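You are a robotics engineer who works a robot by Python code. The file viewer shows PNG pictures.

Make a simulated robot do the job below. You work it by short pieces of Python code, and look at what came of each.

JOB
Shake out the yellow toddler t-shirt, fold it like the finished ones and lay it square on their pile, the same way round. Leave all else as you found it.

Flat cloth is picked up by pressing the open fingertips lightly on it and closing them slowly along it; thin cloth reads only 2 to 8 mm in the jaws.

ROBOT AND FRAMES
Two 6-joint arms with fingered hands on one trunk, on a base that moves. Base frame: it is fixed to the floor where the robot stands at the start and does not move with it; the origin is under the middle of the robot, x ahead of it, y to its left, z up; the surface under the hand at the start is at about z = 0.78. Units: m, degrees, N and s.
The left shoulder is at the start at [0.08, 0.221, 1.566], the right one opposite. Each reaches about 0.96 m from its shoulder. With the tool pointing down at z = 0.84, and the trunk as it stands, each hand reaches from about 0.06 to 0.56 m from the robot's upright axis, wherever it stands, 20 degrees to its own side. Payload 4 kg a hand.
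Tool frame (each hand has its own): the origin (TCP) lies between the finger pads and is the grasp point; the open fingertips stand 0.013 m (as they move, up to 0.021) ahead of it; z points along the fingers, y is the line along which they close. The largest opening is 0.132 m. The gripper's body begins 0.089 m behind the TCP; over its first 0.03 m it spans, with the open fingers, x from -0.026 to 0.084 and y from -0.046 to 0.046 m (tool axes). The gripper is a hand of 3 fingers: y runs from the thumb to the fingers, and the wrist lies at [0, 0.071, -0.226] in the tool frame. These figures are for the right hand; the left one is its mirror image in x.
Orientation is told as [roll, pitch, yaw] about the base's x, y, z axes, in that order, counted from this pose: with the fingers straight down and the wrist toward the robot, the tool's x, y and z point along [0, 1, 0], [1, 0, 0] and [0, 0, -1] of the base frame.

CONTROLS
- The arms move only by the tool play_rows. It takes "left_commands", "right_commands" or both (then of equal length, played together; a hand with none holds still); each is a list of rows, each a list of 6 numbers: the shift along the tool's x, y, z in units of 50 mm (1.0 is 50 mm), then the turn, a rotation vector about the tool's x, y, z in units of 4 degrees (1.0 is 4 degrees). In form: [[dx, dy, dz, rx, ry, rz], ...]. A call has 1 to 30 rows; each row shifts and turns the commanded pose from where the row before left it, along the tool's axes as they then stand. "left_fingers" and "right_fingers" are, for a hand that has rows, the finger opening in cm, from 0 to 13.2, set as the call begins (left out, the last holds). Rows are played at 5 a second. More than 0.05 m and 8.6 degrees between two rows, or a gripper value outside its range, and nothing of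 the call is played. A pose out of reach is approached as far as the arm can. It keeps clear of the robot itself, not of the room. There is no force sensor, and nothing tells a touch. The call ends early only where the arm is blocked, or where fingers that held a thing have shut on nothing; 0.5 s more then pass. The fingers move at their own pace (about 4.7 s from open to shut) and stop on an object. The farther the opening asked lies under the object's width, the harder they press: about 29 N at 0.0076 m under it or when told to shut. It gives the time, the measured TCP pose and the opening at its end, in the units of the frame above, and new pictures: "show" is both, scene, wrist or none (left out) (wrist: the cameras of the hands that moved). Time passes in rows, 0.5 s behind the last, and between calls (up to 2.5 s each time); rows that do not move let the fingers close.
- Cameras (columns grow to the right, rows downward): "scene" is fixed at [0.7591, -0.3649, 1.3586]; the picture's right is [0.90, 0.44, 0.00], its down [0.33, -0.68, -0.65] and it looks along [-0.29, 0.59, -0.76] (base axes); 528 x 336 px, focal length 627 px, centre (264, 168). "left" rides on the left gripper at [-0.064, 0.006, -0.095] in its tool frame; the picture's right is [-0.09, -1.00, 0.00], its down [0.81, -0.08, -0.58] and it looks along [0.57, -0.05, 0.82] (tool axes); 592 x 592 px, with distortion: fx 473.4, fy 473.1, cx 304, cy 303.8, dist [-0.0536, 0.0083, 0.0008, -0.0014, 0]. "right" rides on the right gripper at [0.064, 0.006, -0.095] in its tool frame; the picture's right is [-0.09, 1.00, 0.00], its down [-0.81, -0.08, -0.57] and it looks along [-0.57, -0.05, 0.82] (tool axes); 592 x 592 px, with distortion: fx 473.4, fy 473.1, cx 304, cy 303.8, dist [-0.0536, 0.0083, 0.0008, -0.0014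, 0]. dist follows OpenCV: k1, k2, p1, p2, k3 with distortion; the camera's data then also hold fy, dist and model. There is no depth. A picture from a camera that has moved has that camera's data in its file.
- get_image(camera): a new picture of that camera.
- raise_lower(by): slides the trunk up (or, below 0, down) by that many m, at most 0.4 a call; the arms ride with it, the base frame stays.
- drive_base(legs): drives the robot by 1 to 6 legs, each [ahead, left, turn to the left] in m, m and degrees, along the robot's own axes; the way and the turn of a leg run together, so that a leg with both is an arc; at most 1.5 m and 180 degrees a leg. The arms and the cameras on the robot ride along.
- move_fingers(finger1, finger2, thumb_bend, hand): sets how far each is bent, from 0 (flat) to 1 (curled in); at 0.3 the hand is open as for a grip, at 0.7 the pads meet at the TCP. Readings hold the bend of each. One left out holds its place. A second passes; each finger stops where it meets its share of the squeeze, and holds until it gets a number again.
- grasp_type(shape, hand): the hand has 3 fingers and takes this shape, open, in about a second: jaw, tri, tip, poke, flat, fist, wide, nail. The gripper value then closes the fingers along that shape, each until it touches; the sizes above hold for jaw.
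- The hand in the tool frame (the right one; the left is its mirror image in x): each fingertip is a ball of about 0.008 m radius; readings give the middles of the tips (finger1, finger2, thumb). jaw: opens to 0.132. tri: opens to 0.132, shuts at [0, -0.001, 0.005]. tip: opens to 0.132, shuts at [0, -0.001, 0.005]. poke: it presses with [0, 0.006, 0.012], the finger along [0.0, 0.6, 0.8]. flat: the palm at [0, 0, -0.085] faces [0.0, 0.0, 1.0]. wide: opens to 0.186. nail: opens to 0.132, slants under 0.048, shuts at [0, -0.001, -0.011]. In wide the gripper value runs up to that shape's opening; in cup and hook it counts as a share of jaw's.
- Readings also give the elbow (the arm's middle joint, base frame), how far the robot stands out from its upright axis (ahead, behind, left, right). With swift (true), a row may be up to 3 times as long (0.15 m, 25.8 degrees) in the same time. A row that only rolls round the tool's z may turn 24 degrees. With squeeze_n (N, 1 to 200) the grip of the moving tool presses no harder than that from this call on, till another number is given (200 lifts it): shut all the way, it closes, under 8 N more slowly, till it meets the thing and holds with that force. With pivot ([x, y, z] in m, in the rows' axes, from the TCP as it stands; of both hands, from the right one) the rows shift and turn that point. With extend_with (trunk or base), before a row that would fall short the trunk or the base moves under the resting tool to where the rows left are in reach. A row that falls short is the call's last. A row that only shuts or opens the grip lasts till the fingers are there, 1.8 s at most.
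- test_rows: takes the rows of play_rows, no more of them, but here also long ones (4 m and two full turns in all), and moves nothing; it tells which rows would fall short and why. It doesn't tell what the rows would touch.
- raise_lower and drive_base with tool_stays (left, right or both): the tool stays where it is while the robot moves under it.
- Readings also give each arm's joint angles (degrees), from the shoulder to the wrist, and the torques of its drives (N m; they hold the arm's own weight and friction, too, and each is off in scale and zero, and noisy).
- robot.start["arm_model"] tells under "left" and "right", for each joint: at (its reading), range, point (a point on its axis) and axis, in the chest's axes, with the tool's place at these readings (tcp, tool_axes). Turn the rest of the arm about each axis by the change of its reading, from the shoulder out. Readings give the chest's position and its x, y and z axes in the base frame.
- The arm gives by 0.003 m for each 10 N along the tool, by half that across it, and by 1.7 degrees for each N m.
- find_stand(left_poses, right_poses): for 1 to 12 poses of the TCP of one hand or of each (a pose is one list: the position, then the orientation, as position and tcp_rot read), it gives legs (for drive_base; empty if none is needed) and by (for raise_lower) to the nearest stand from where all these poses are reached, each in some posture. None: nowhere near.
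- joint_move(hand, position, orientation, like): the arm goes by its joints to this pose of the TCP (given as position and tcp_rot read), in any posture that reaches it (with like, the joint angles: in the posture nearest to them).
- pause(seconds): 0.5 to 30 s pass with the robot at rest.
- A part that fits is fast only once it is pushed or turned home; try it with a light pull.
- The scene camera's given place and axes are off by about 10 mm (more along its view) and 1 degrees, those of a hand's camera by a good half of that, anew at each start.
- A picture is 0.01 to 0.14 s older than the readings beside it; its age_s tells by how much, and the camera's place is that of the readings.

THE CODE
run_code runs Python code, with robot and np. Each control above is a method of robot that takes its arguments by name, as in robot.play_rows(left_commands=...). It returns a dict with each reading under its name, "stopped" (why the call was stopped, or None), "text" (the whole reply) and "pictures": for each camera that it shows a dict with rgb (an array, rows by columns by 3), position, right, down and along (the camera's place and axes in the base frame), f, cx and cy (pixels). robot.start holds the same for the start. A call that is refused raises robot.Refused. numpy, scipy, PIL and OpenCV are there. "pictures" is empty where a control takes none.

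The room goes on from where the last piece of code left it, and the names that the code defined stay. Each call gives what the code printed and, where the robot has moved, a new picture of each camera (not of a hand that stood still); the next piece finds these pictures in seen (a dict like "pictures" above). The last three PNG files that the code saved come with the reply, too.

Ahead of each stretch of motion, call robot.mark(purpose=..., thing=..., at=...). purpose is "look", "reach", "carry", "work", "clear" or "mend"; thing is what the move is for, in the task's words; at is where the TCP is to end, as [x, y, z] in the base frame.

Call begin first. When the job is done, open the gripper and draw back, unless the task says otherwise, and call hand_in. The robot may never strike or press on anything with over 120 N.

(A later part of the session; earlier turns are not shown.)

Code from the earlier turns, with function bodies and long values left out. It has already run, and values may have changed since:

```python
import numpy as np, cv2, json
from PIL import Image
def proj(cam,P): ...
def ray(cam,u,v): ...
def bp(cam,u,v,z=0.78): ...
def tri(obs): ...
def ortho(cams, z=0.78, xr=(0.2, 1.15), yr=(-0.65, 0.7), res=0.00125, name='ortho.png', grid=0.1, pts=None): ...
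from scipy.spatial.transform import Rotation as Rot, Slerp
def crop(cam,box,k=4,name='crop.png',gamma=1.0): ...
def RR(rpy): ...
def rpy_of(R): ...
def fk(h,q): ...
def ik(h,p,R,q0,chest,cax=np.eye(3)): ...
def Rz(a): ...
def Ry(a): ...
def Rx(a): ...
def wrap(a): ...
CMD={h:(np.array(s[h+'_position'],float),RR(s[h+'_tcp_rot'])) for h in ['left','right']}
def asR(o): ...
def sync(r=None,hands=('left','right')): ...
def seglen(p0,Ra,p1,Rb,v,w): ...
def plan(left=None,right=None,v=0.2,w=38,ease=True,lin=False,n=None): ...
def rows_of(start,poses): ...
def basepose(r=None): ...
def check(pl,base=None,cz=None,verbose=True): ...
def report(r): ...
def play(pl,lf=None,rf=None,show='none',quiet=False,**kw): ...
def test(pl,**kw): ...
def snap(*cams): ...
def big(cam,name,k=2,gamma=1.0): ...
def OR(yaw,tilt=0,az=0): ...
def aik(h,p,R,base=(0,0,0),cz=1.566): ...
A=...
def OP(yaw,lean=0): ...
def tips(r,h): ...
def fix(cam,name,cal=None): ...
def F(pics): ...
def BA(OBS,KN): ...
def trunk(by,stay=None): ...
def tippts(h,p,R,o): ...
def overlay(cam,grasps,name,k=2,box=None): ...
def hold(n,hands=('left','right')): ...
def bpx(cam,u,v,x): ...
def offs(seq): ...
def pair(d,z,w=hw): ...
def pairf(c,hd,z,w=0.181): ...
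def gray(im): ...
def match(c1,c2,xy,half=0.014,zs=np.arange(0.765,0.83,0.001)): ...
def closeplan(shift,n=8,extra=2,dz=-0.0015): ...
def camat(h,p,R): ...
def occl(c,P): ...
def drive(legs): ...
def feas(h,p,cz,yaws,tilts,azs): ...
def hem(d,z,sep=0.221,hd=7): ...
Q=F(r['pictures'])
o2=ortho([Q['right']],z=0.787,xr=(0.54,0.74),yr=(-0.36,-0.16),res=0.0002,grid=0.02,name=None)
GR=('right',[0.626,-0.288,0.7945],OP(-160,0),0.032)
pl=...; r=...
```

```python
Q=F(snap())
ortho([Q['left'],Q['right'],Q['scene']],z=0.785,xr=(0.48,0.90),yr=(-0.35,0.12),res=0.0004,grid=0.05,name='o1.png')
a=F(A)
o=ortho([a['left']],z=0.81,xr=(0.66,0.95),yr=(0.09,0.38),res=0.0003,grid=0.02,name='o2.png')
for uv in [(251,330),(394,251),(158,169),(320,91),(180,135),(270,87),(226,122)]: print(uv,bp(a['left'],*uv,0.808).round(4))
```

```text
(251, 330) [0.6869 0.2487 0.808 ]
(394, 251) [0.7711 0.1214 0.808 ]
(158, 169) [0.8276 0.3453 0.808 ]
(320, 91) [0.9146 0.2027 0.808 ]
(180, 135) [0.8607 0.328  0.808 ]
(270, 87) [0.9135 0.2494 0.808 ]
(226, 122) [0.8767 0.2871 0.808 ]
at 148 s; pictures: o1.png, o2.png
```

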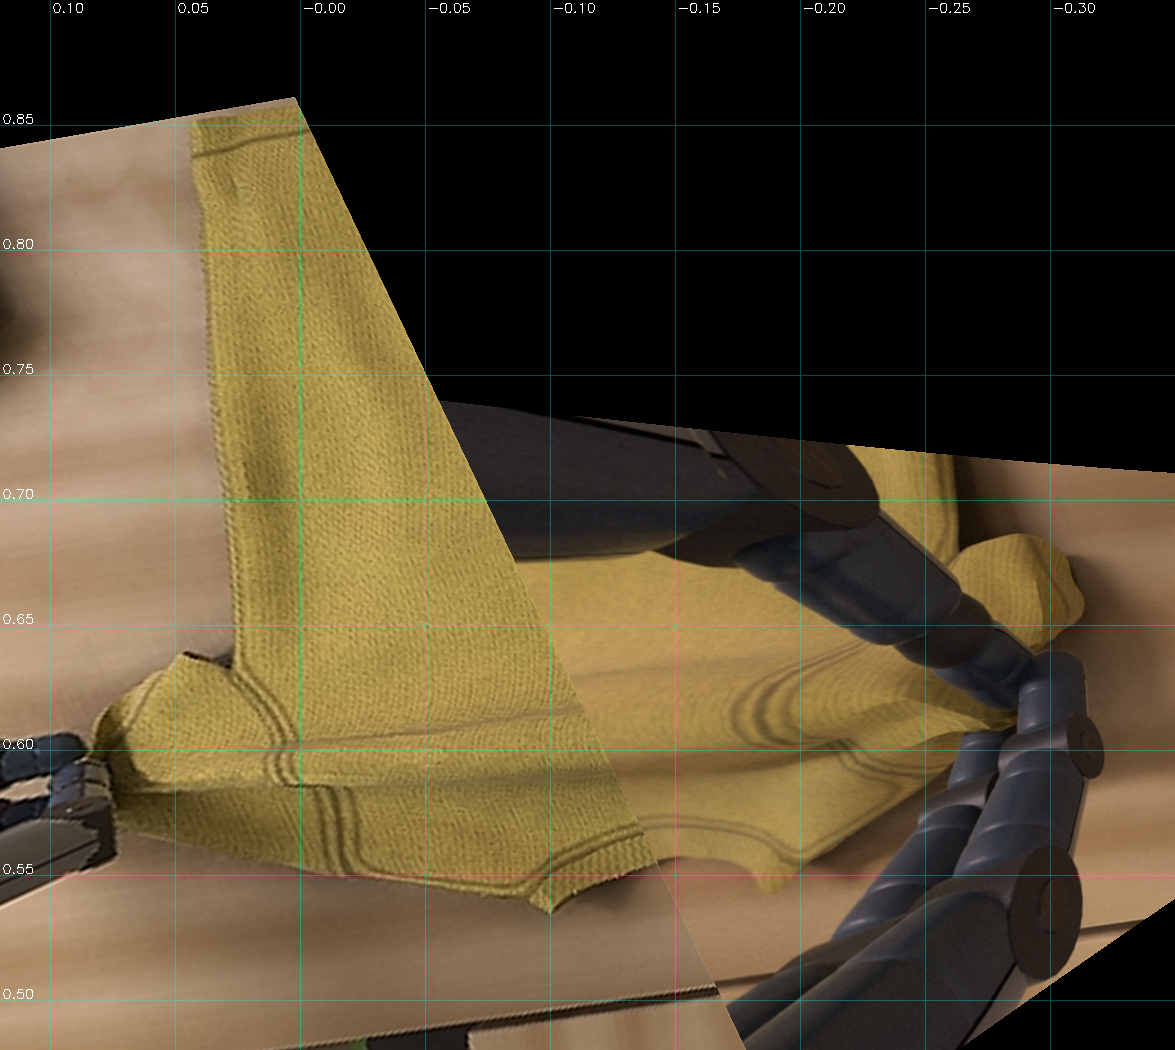

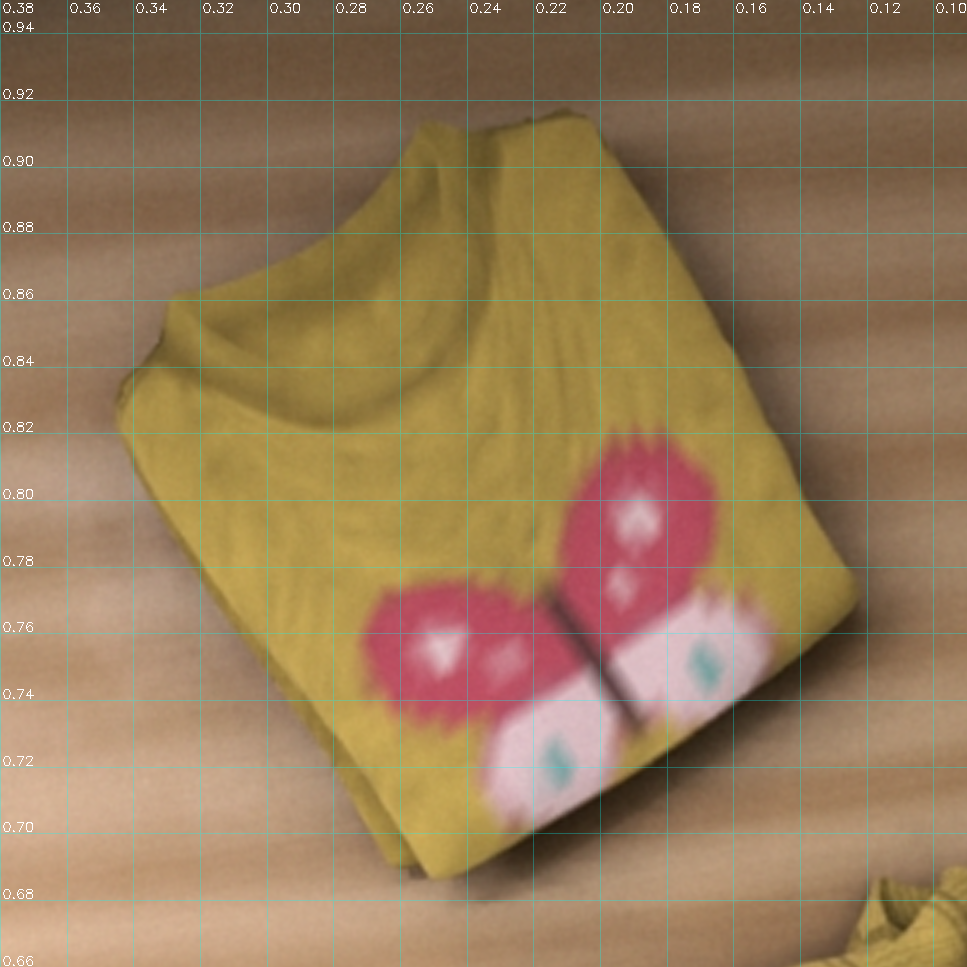

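```python
AX=dict(N=np.array([0.54,-0.142]),hd=8.5)
def S(a,b,z):
    t=np.radians(AX['hd']); return np.array([AX['N'][0]+a*np.cos(t)-b*np.sin(t),AX['N'][1]+a*np.sin(t)+b*np.cos(t),z])
robot.mark(purpose='work',thing='fold the right sleeve of the yellow t-shirt in',at=S(0.058,0,0.805).round(3).tolist())
pl=plan(right=[(S(0.057,-0.150,0.858),OP(-157,2)),(S(0.058,-0.10,0.878),OP(-153,4)),(S(0.058,-0.045,0.866),OP(-150,4)),(S(0.058,-0.008,0.83),OP(-148,3)),(S(0.058,0.002,0.806),OP(-148,2))],v=0.08)
if check(pl)>2:
    r=play(pl,show='both'); Q=F(r['pictures'])
```

```text
right 16 rows; min margin 31.5 at 14 [ -0. -13.   0. 104.  22. -57. 141.] end [ -0. -13.   0. 103.  23. -56. 140.]
t 151.9 stopped None base [0.1586, 0.0584, -0.2] cz 1.4479
  left [0.5922, 0.0747, 0.8122] [-5.9, -0.2, 90.1] open 0.0 err mm [ 0.2 -0.3  0.2] q [-22.1, -3.9, 0.0, 94.6, 36.2, -72.1, 104.5]
  right [0.5971, -0.1325, 0.8049] [1.9, 0.0, -147.9] open 0.002 err mm [ 0.  -1.1 -1.1] q [0.1, -13.1, 0.0, 102.2, 23.0, -55.2, 139.6]
at 152 s; pictures: scene, right
```

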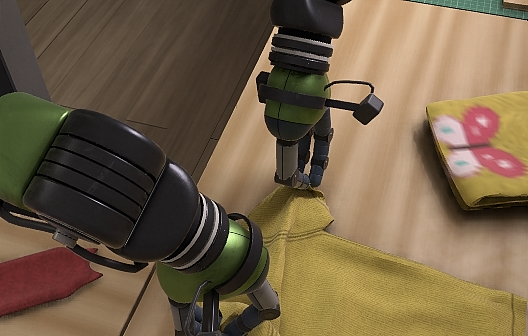

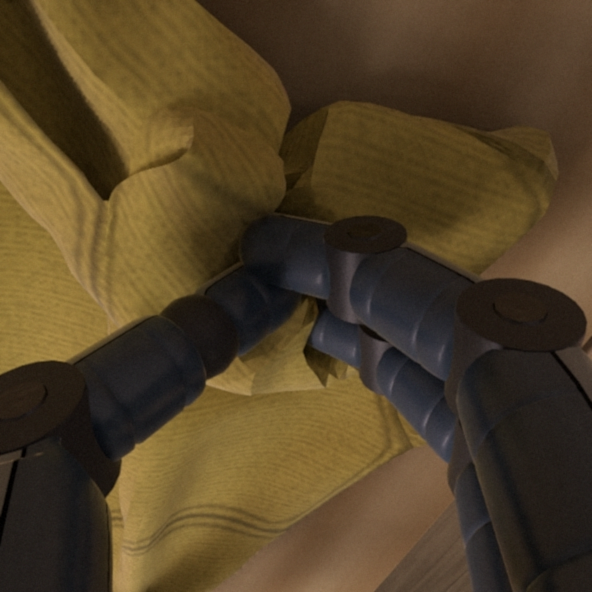

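```python
def lines(o,xr,yr,res,bs=(-0.082,0,0.082),a_s=()):
    f=lambda p:(int((yr[1]-p[1])/res),int((xr[1]-p[0])/res))
    for b in bs: cv2.line(o,f(S(-0.03,b,0)),f(S(0.4,b,0)),(255,0,0),1)
    for a_ in a_s: cv2.line(o,f(S(a_,-0.12,0)),f(S(a_,0.12,0)),(255,0,0),1)
    return o
def view(cams,name,z=0.787,xr=(0.48,0.92),yr=(-0.35,0.12),res=0.0004,g=0.7,**k):
    o=ortho(cams,z=z,xr=xr,yr=yr,res=res,grid=0.05,name=None); o=(255*(o/255.)**g).astype(np.uint8)
    Image.fromarray(lines(o,xr,yr,res,**k)).save(name)
view([Q['scene'],Q['right']],'o1.png',xr=(0.48,0.8),yr=(-0.32,0.05),res=0.0003)
```

```text
at 152 s; pictures: o1.png
```

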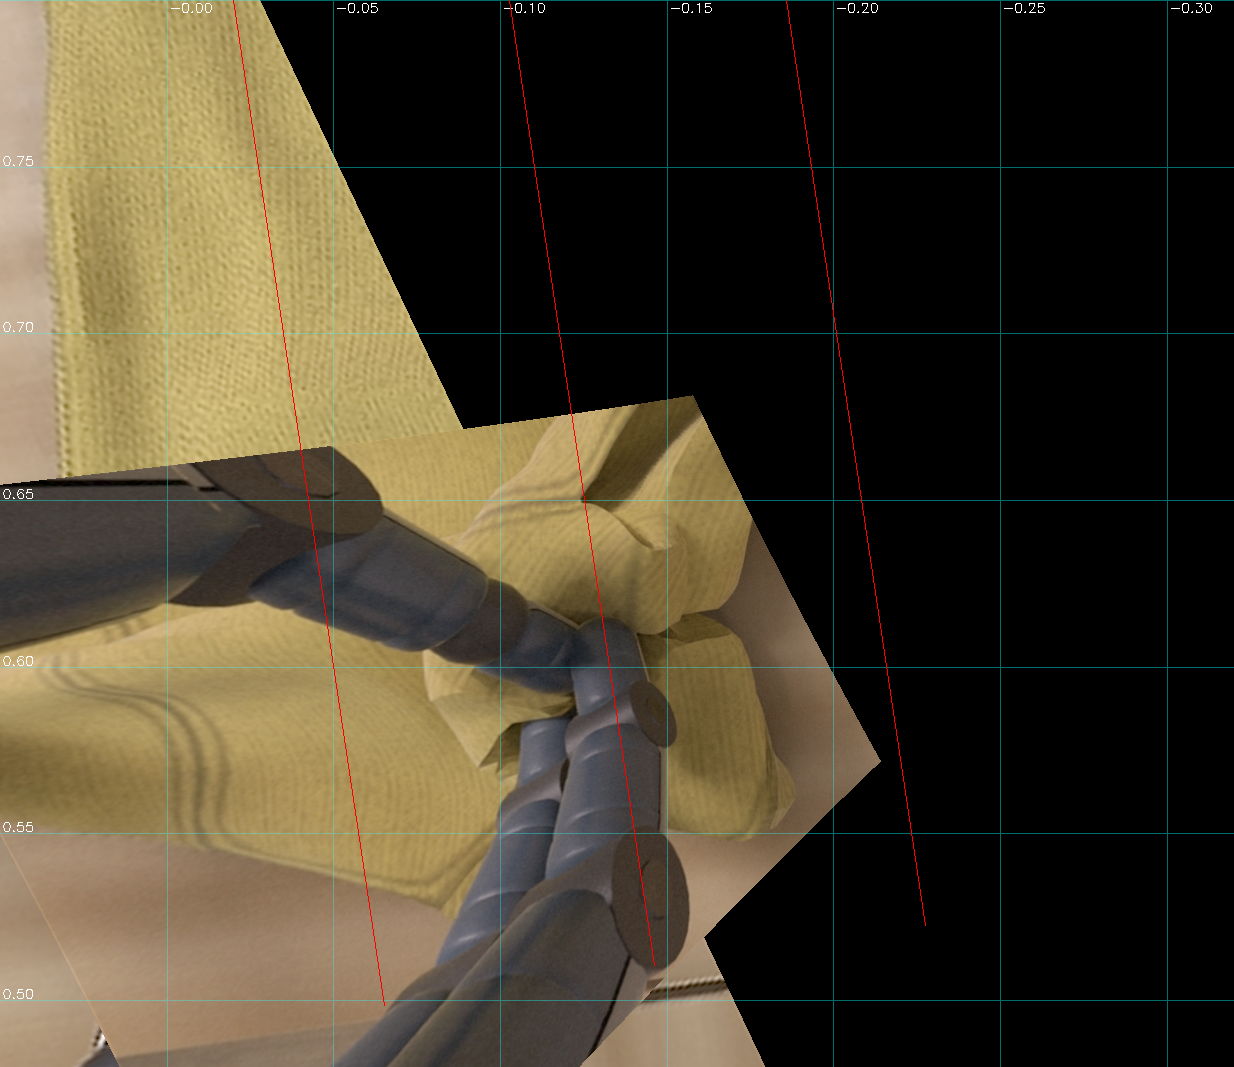

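```python
robot.mark(purpose='mend',thing='unfold the right sleeve for a better grip',at=S(0.058,-0.185,0.80).round(3).tolist())
pl=plan(right=[(S(0.058,-0.02,0.845),OP(-149,3)),(S(0.058,-0.09,0.868),OP(-153,4)),(S(0.056,-0.16,0.848),OP(-158,2)),(S(0.054,-0.192,0.822),OP(-160,0)),(S(0.052,-0.184,0.801),OP(-160,0))],
        left=[(CMD['left'][0],CMD['left'][1]),(CMD['left'][0],CMD['left'][1]),(CMD['left'][0]+[0,-0.003,-0.002],CMD['left'][1]),(CMD['left'][0]+[0,-0.006,-0.005],CMD['left'][1]),(CMD['left'][0]+[-0.002,0.004,-0.011],CMD['left'][1])],v=[0.09,0.1,0.1,0.07,0.04])
if check(pl)>2:
    r=play(pl,quiet=True)
    r=play(hold(5,('right',)),rf=3.6,quiet=True)
    pl=plan(right=[(CMD['right'][0]+[0,-0.002,0.03],OP(-152,3)),([0.63,-0.305,0.87],OP(-98,19))],v=0.08)
    r=play(pl,rf=5,show='both'); Q=F(r['pictures'])
    view([Q['scene'],Q['right']],'o1.png',xr=(0.48,0.8),yr=(-0.37,0.1),res=0.0004)
```

```text
left 17 rows; min margin 42.5 at 0 [-22.  -4.   0.  95.  36. -72. 104.] end [-21.  -4.   0.  94.  37. -71. 103.]
right 17 rows; min margin 31.0 at 1 [  1. -13.   0. 107.  22. -60. 141.] end [ 29.  -3.   0.  92.  33. -65. 123.]
t 160.2 stopped None base [0.1586, 0.0584, -0.2] cz 1.4479
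  left [0.5904, 0.0781, 0.8015] [-5.9, -0.2, 90.1] open 0.0 err mm [ 0.4 -0.9  0.5] q [-21.7, -4.2, 0.0, 93.1, 36.7, -70.9, 103.0]
  right [0.63, -0.3061, 0.8688] [19.2, -0.3, -98.0] open 0.0499 err mm [ 0.  -1.1 -1.2] q [33.2, -2.3, 0.0, 100.5, 43.9, -98.5, 64.2]
at 160 s; pictures: scene, right, left, o1.png
```

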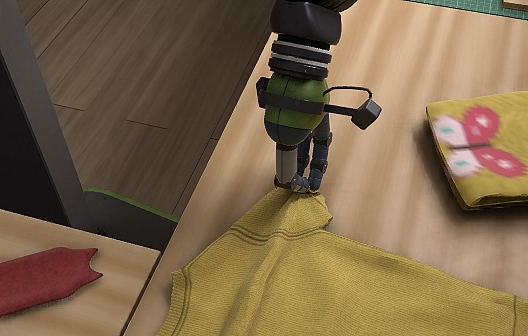

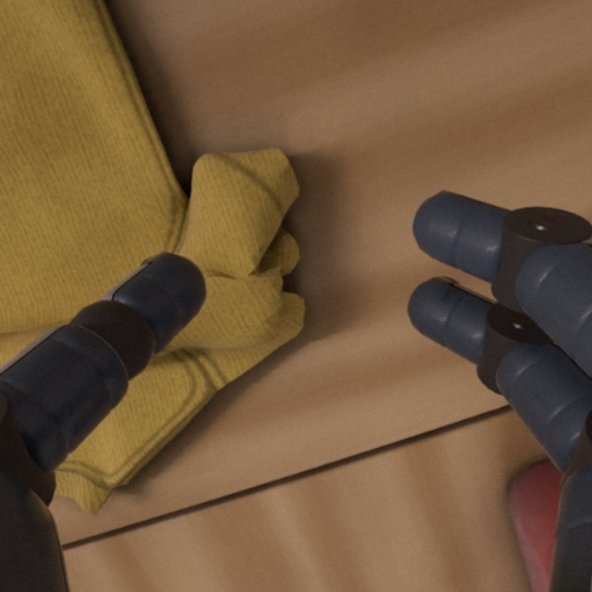

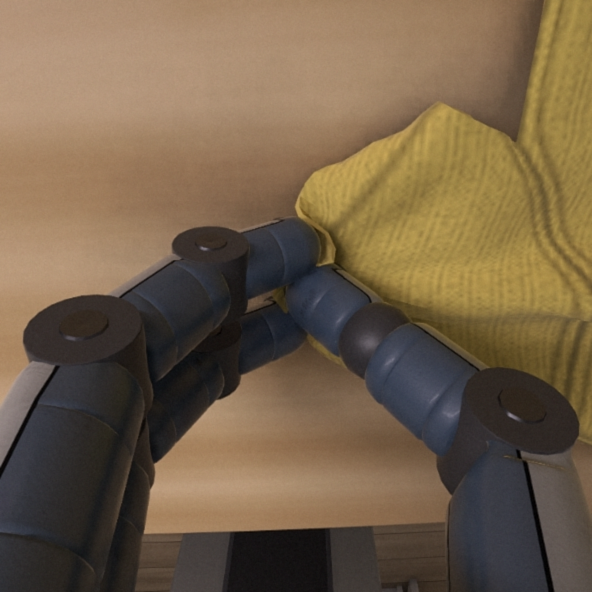

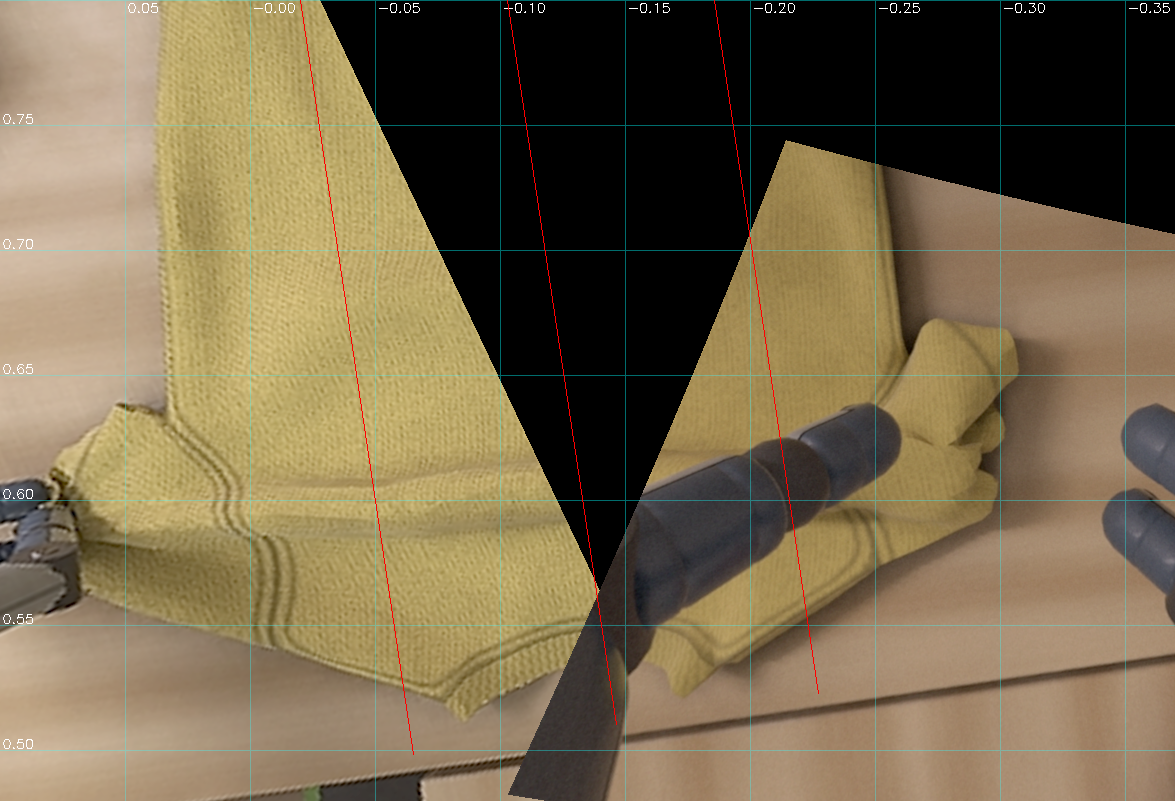

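```python
AX=dict(N=np.array([0.518,-0.130]),hd=6.0)
def OF(yaw,lean,roll):  # roll about the shirt's long axis; >0 points the fingers to the left
    u=np.array([np.cos(np.radians(AX['hd'])),np.sin(np.radians(AX['hd'])),0])
    return Rot.from_rotvec(u*np.radians(roll)).as_matrix()@OP(yaw,lean)
print(OF(-90,0,20)[:,2])
robot.mark(purpose='reach',thing='the right sleeve of the yellow t-shirt',at=[0.617,-0.29,0.795])
GR=('right',[0.618,-0.292,0.795],OP(-88,4),0.03)
overlay(Q['right'],[GR],'c1.png',3,(130,120,400,420))
pl=plan(right=[([0.619,-0.295,0.825],OP(-90,8)),(GR[1],GR[2])],v=[0.08,0.05])
if check(pl)>2:
    r=play(pl,rf=3.0,quiet=True)
    r=play(closeplan({'right':-0.011},n=6,dz=-0.0005),rf=0,quiet=True); print(r['right_fingertips'])
    robot.mark(purpose='work',thing='fold the right sleeve of the yellow t-shirt in',at=S(0.085,-0.026,0.81).round(3).tolist())
    pl=plan(right=[(S(0.084,-0.146,0.826),OF(-86,6,0)),(S(0.085,-0.112,0.855),OF(-85,8,-6)),(S(0.085,-0.07,0.858),OF(-85,8,-13)),(S(0.085,-0.036,0.834),OF(-85,7,-18)),(S(0.085,-0.026,0.812),OF(-85,6,-20))],v=0.07)
    if check(pl)>2:
        r=play(pl,show='both'); Q=F(r['pictures']); view([Q['scene'],Q['right']],'o1.png',xr=(0.48,0.8),yr=(-0.32,0.05),res=0.0003)
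```

```text
[-0.03575084  0.34014652 -0.93969262]
right 7 rows; min margin 10.2 at 3 [  30.    4.    0.   87.   39. -105.   63.] end [  28.    6.    0.   81.   37. -104.   62.]
[[0.0124, 0.002, 0.005], [-0.0121, -0.0002, 0.0035], [0.0, -0.0116, 0.0014]]
right 15 rows; min margin 8.4 at 2 [  26.    3.    0.   90.   39. -107.   65.] end [ -4.  -6.   0.  99.  20. -88.  86.]
t 167.9 stopped None base [0.1586, 0.0584, -0.2] cz 1.4479
  left [0.5903, 0.0784, 0.8016] [-5.9, -0.2, 90.1] open 0.0 err mm [ 0.3 -0.6  0.6] q [-21.7, -4.2, 0.0, 93.1, 36.7, -70.9, 103.0]
  right [0.6052, -0.1482, 0.8103] [6.6, -20.0, -85.0] open 0.0029 err mm [-0.1 -1.2 -1.7] q [-3.9, -6.4, 0.0, 98.5, 20.2, -87.2, 85.3]
at 168 s; pictures: scene, right, c1.png, o1.png
```

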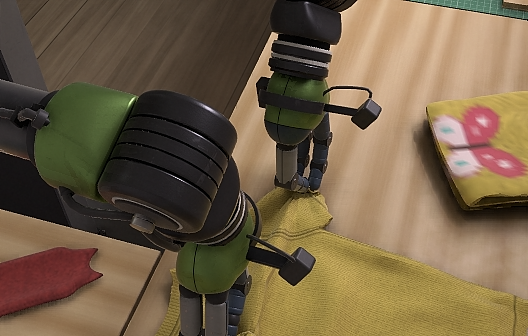

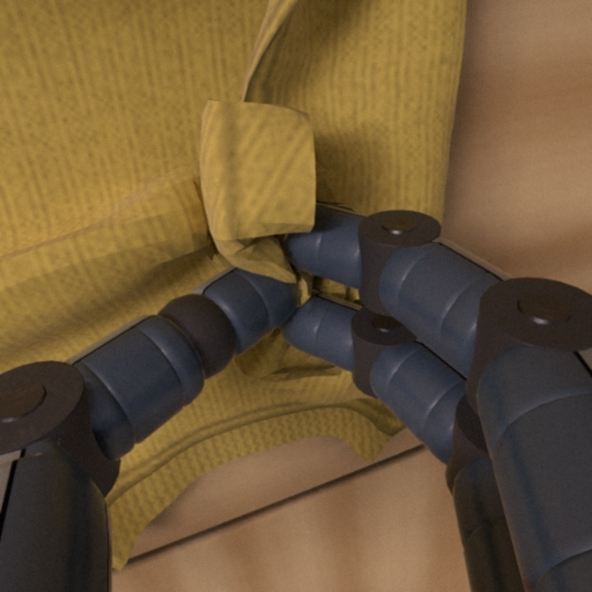

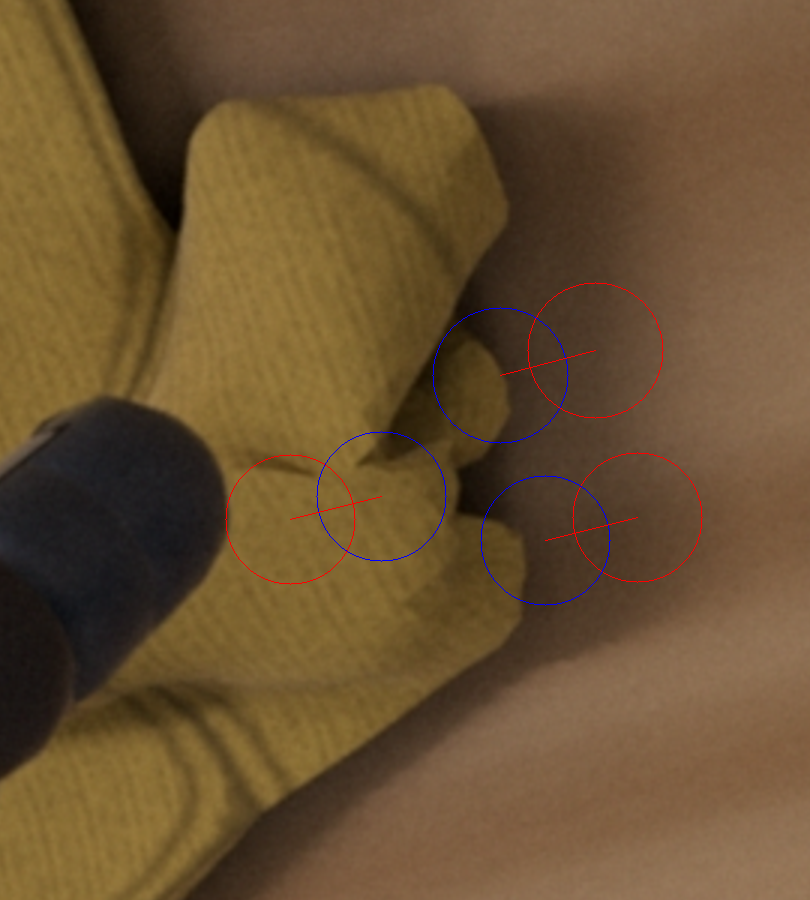

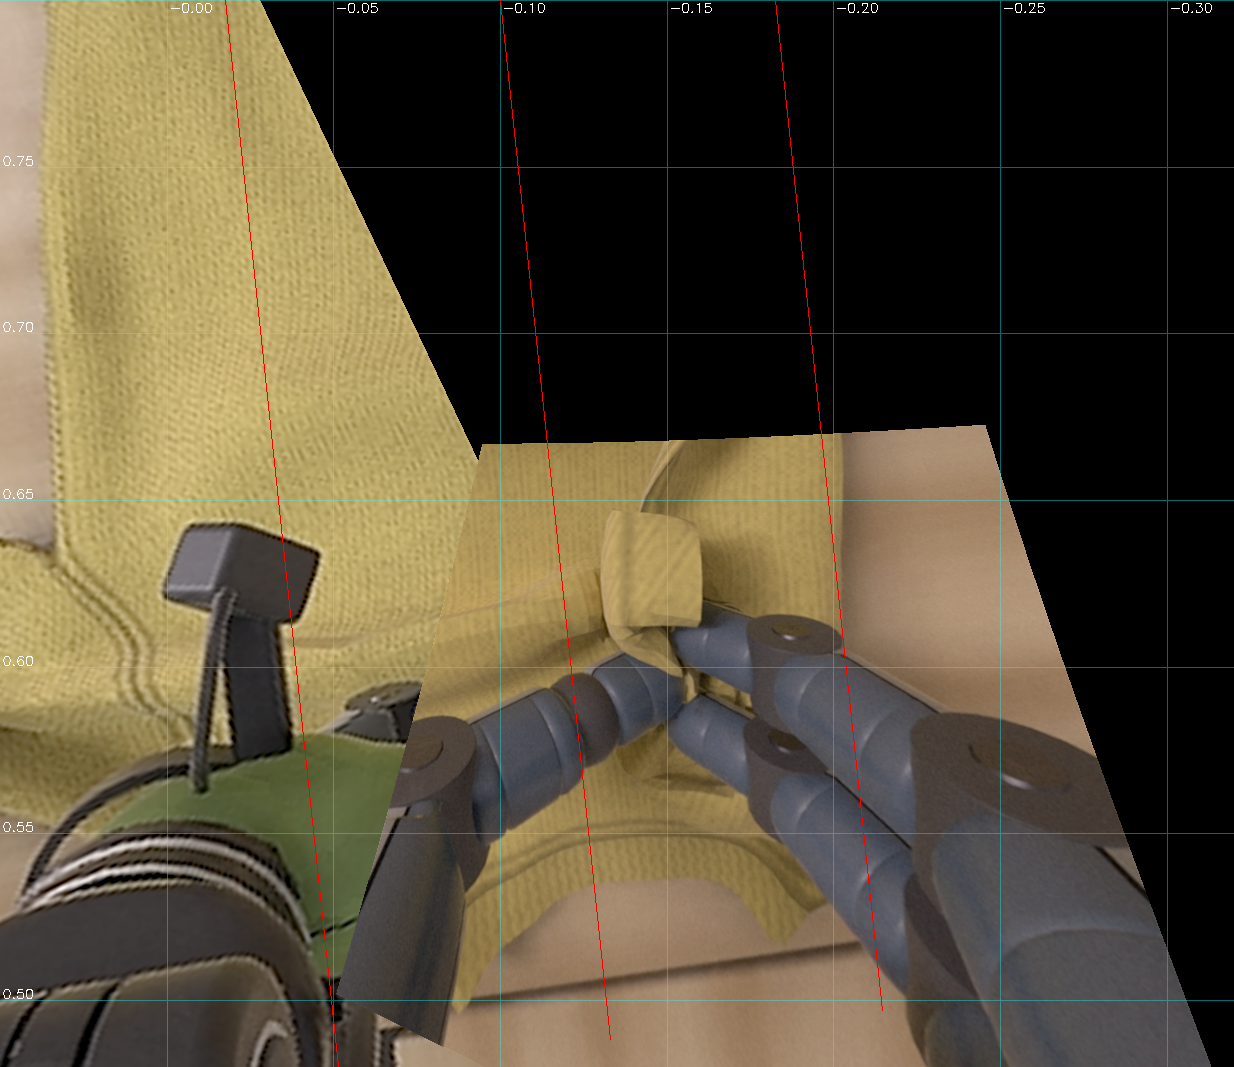

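```python
robot.mark(purpose='clear',thing='the right sleeve of the yellow t-shirt',at=S(0.088,0.03,0.84).round(3).tolist())
pl=plan(right=[(S(0.085,-0.012,0.814),OF(-85,6,-14))],n=5,ease=False)
r=play(pl,rf=3.2,quiet=True)
pl=plan(right=[(S(0.088,0.02,0.818),OF(-85,6,-8)),(S(0.09,0.038,0.84),OF(-85,9,-5)),(S(0.13,0.01,0.90),OF(-87,20,0)),(S(0.24,-0.06,0.95),OP(-88,33))],v=[0.06,0.08,0.15,0.18])
if check(pl)>2:
    r=play(pl,rf=8,show='both'); Q0=r['pictures']; Q=F(Q0); view([Q['scene'],Q['right']],'o1.png')
```

```text
right 12 rows; min margin 25.9 at 0 [ -3.  -6.   0.  99.  27. -89.  85.] end [ 11.   5.   0. 102.  46. -86.  71.]
t 172.4 stopped None base [0.1586, 0.0584, -0.2] cz 1.4479
  left [0.5904, 0.0782, 0.8015] [-5.9, -0.2, 90.1] open 0.0 err mm [ 0.4 -0.8  0.5] q [-21.7, -4.3, 0.0, 93.2, 36.7, -70.9, 103.0]
  right [0.7631, -0.165, 0.9485] [33.0, -0.2, -87.7] open 0.0798 err mm [ 0.1 -0.4 -1.5] q [10.7, 5.1, 0.0, 101.5, 46.0, -86.1, 69.9]
at 172 s; pictures: scene, right, o1.png
```

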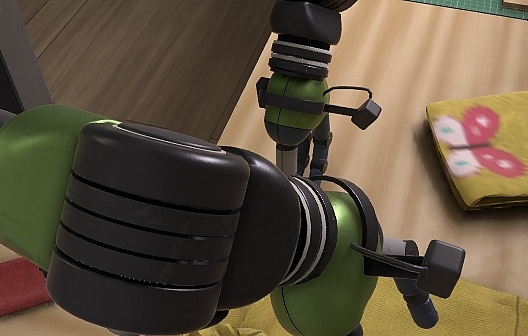

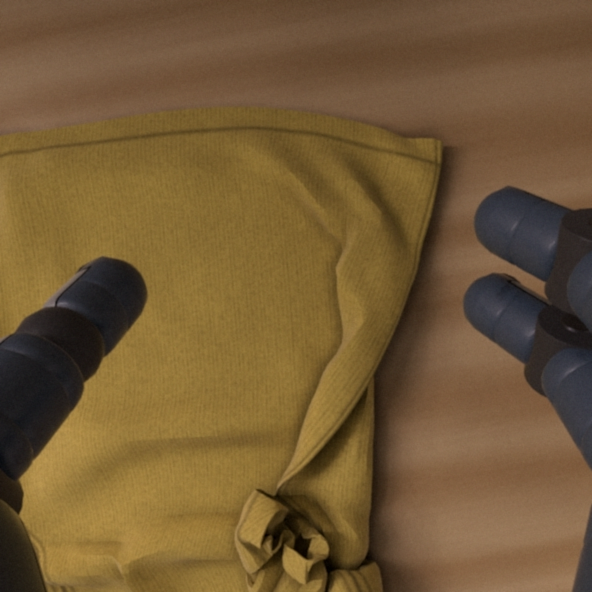

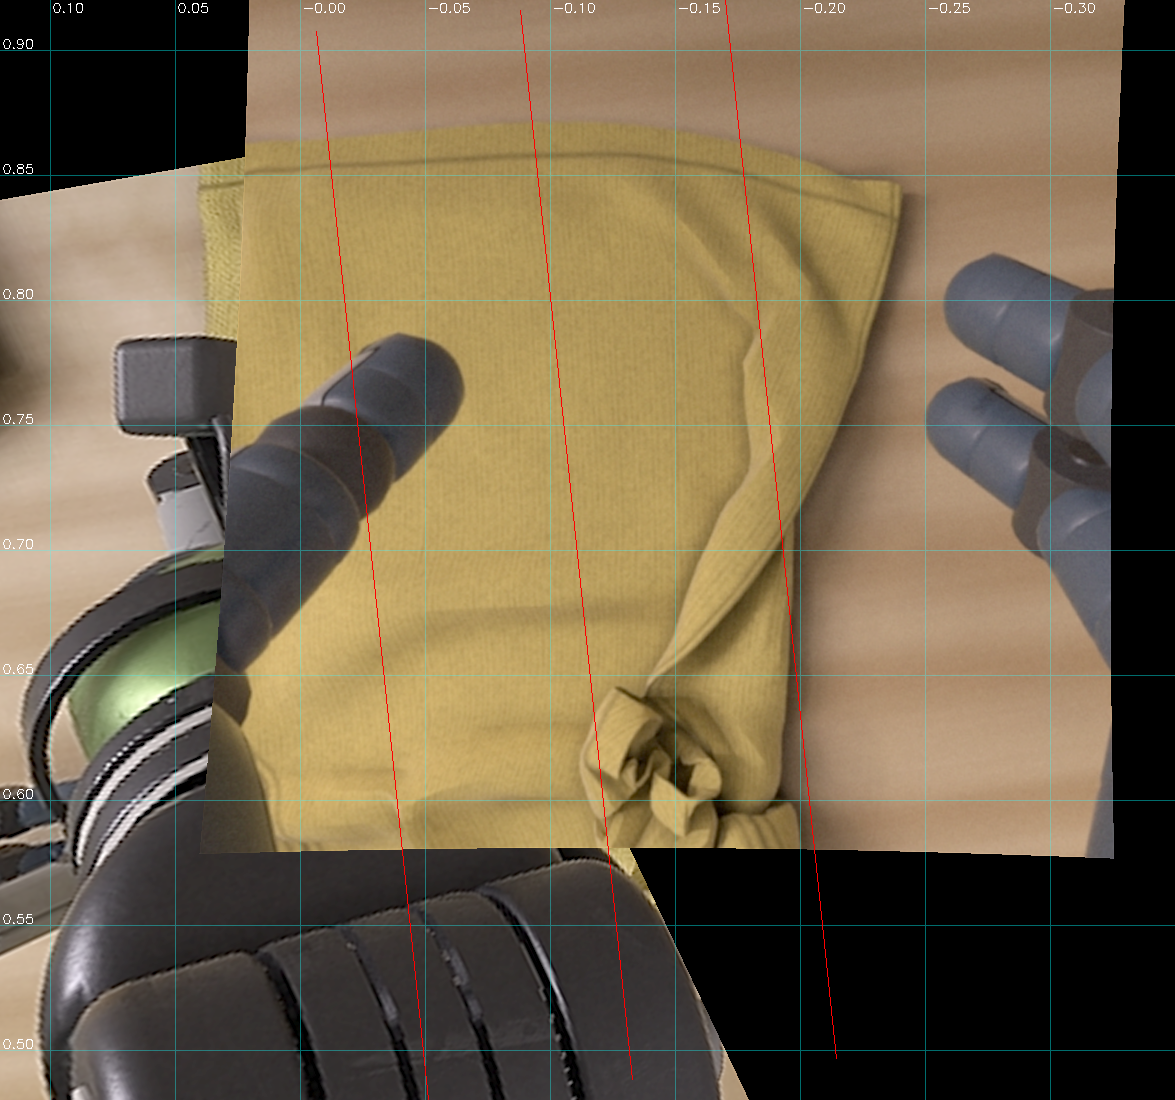

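```python
crop(Q['right'],(200,450,400,592),6,'c1.png',0.6)
crop(Q['scene'],(170,280,330,336),6,'c2.png',0.7);
```

```text
at 172 s; pictures: c1.png, c2.png
```

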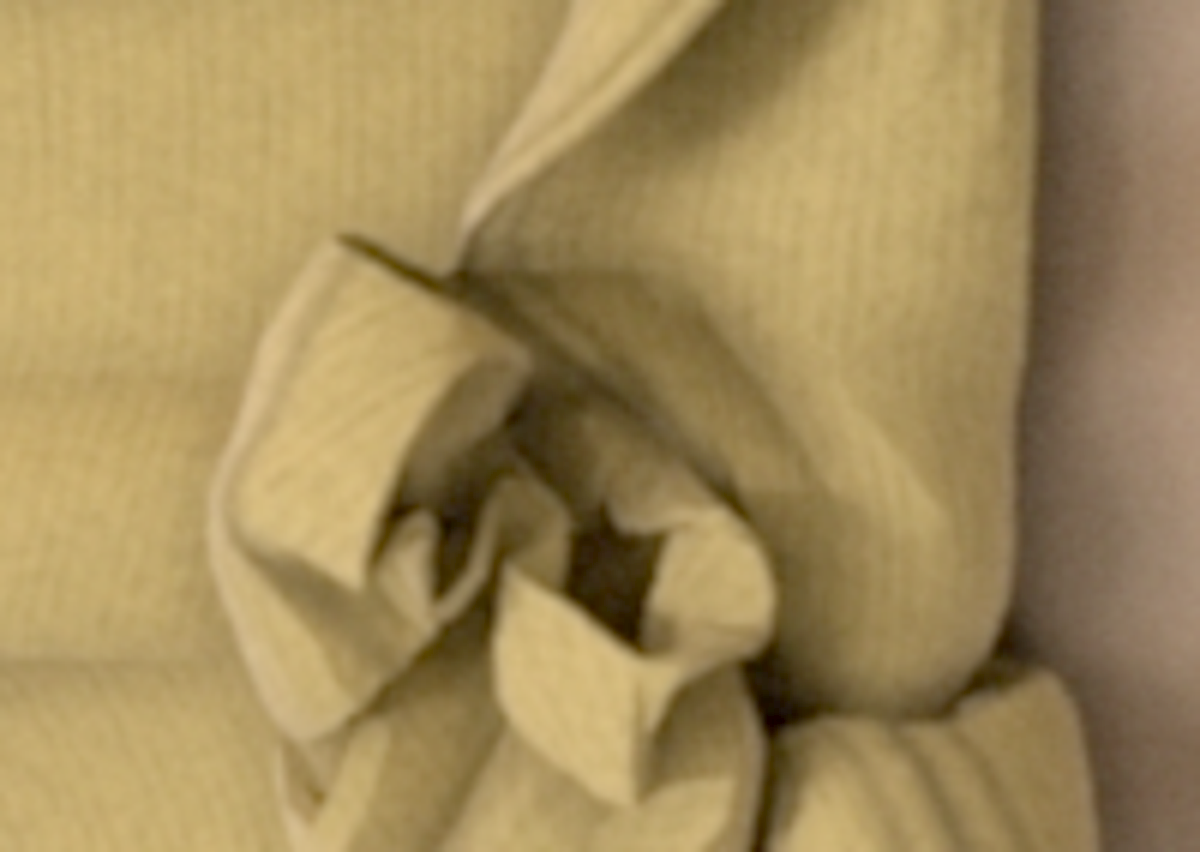

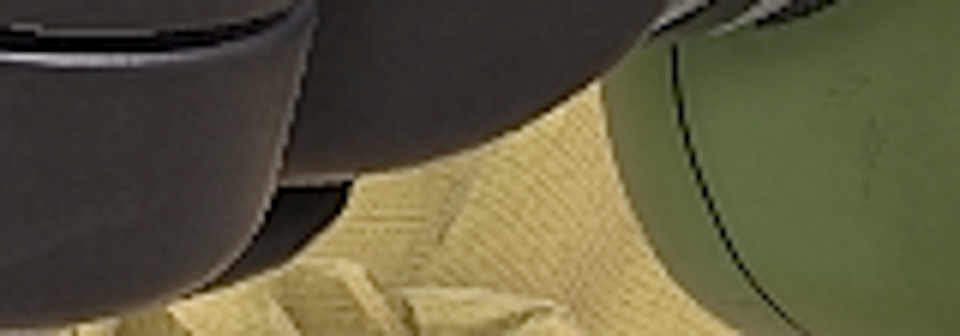

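```python
robot.mark(purpose='mend',thing='flatten the folded right sleeve',at=[0.595,-0.15,0.81])
pl=plan(right=[([0.612,-0.152,0.875],OP(-92,20))],v=0.15)
if check(pl)>2:
    r=play(pl,rf=5,show='both'); H0=r['pictures']; H=F(H0); crop(H['right'],(170,140,450,440),4,'c1.png',0.6)
```

```text
right 7 rows; min margin 27.3 at 4 [ 11.  -8.   0. 110.  43. -88.  75.] end [ 11. -13.   0. 112.  43. -88.  76.]
t 174.3 stopped None base [0.1587, 0.0584, -0.2] cz 1.4479
  left [0.5905, 0.0783, 0.8014] [-5.9, -0.2, 90.1] open 0.0 err mm [ 0.5 -0.7  0.4] q [-21.7, -4.2, 0.0, 93.0, 36.7, -70.9, 103.0]
  right [0.6127, -0.1532, 0.8737] [20.1, -0.2, -92.1] open 0.0499 err mm [ 0.7 -1.2 -1.3] q [11.0, -12.7, 0.0, 111.1, 42.4, -87.0, 75.6]
at 174 s; pictures: scene, right, c1.png
```

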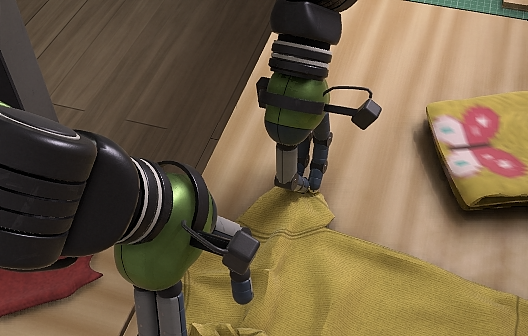

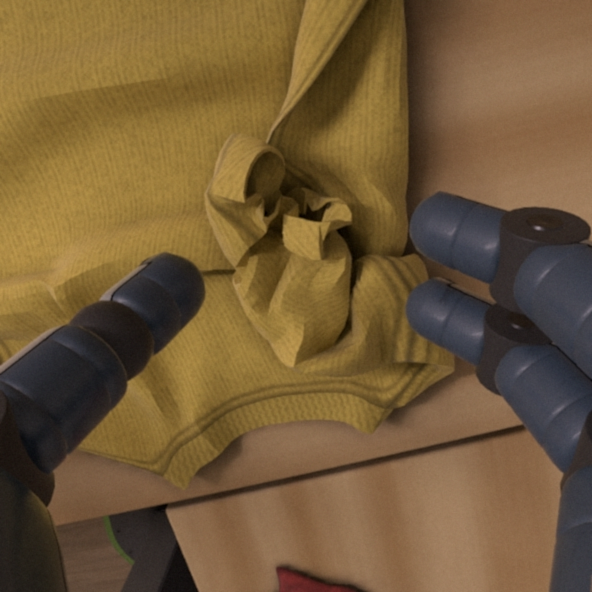

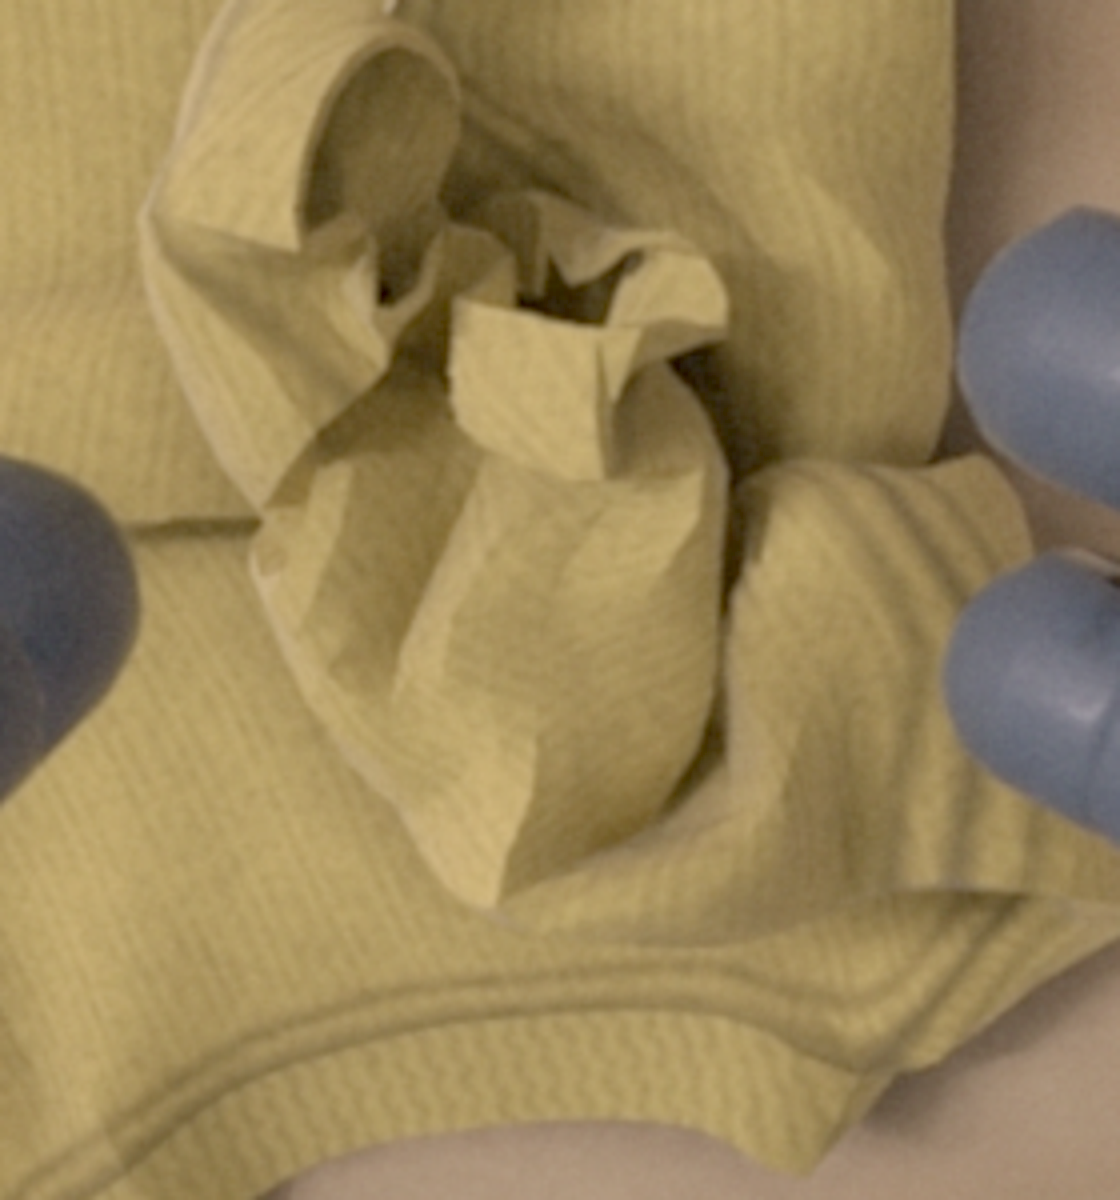

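```python
for u1,u2 in [((321,259),(305.5,584)),((284,214),(284,544)),((244,202),(260,547)),((350,215),(328,552))]:
    P,e=tri([(H['right'],*u1),(Q['right'],*u2)]); print(P.round(4),e)
view([H['right']],'o1.png',z=0.79,xr=(0.5,0.72),yr=(-0.26,-0.02),res=0.00022)
```

```text
[ 0.6129 -0.1573  0.8291] [array([-2.8,  0. ]), array([1.8, 0.1])]
[ 0.628  -0.146   0.8176] [array([-3.2,  0.2]), array([ 2., -0.])]
[ 0.6341 -0.135   0.8308] [array([-3. ,  0.4]), array([ 1.9, -0.2])]
[ 0.6254 -0.1688  0.8214] [array([-1.9, -0. ]), array([1.2, 0.1])]
at 174 s; pictures: o1.png
```

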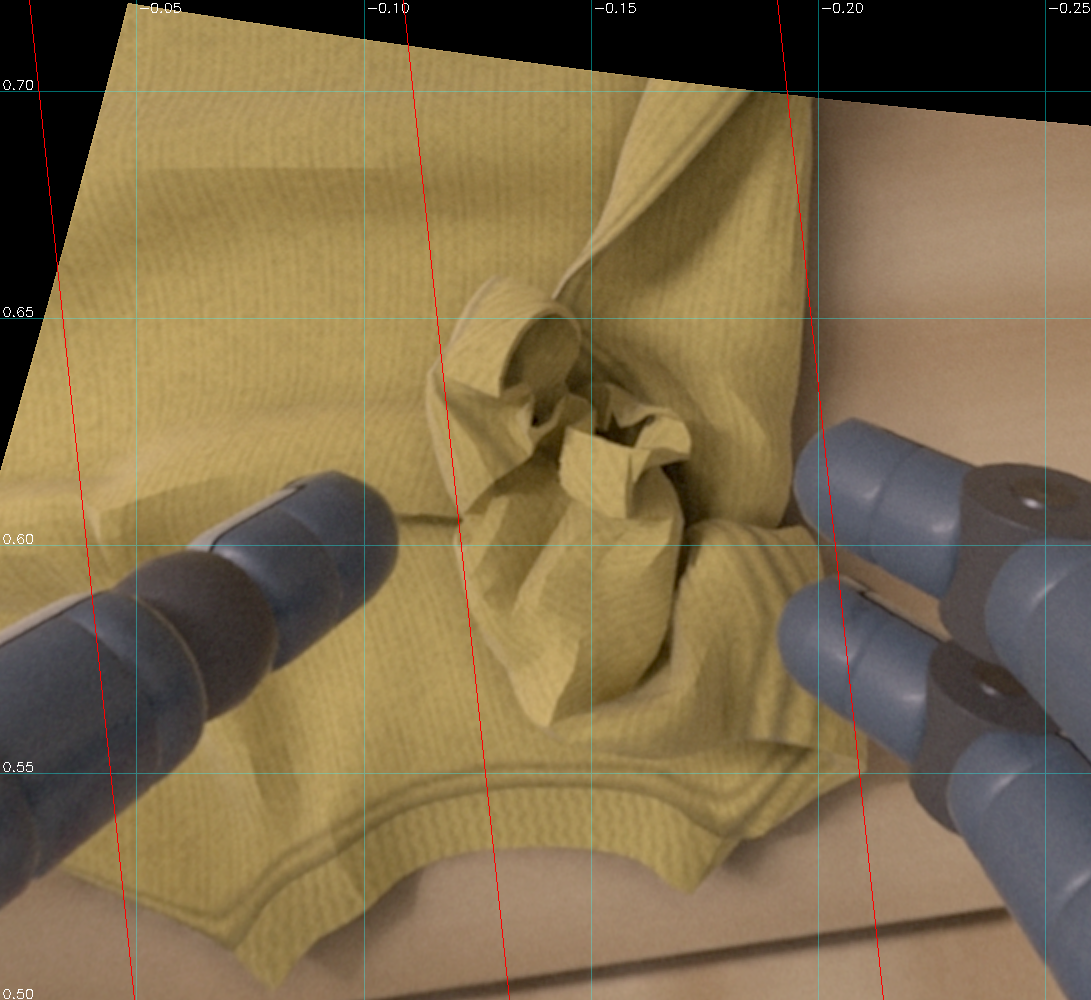

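```python
pl=plan(right=[([0.612,-0.157,0.845],OP(-90,8)),([0.612,-0.157,0.822],OP(-90,5))],v=[0.08,0.05])
if check(pl)>2:
    r=play(pl,rf=3.0,quiet=True)
    r=play(closeplan({'right':0.0},n=6,dz=0),rf=0,quiet=True,show='wrist'); print(r['right_fingertips']); big(r['pictures']['right'],'c1.png',1,0.7)
    pl=plan(right=[([0.603,-0.130,0.835],OF(-88,6,-6)),([0.592,-0.102,0.822],OF(-86,6,-12)),([0.588,-0.090,0.808],OF(-86,6,-14))],v=0.05)
    if check(pl)>2:
        r=play(pl,show='both'); Q=F(r['pictures']); view([Q['scene'],Q['right']],'o1.png',xr=(0.48,0.75),yr=(-0.27,0.1),res=0.0003)
```

```text
right 6 rows; min margin 19.4 at 2 [ 10.  -5.   0. 101.  41. -96.  81.] end [ 10.  -3.   0.  96.  40. -95.  81.]
[[0.0123, 0.0031, 0.0058], [-0.0124, 0.0039, 0.0059], [-0.0005, -0.0062, 0.0038]]
right 10 rows; min margin 20.2 at 0 [  9.  -4.   0.  97.  40. -95.  82.] end [-10.  -8.   0. 100.  26. -84.  92.]
t 181.7 stopped None base [0.1586, 0.0584, -0.2] cz 1.4479
  left [0.5904, 0.0784, 0.8015] [-5.9, -0.2, 90.1] open 0.0 err mm [ 0.4 -0.6  0.5] q [-21.7, -4.2, 0.0, 93.1, 36.7, -70.9, 103.0]
  right [0.5879, -0.0916, 0.8069] [6.5, -14.2, -86.2] open 0.0 err mm [-0.1 -1.6 -1.1] q [-9.8, -8.0, 0.0, 99.5, 25.3, -83.7, 91.8]
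at 182 s; pictures: scene, right, c1.png, o1.png
```

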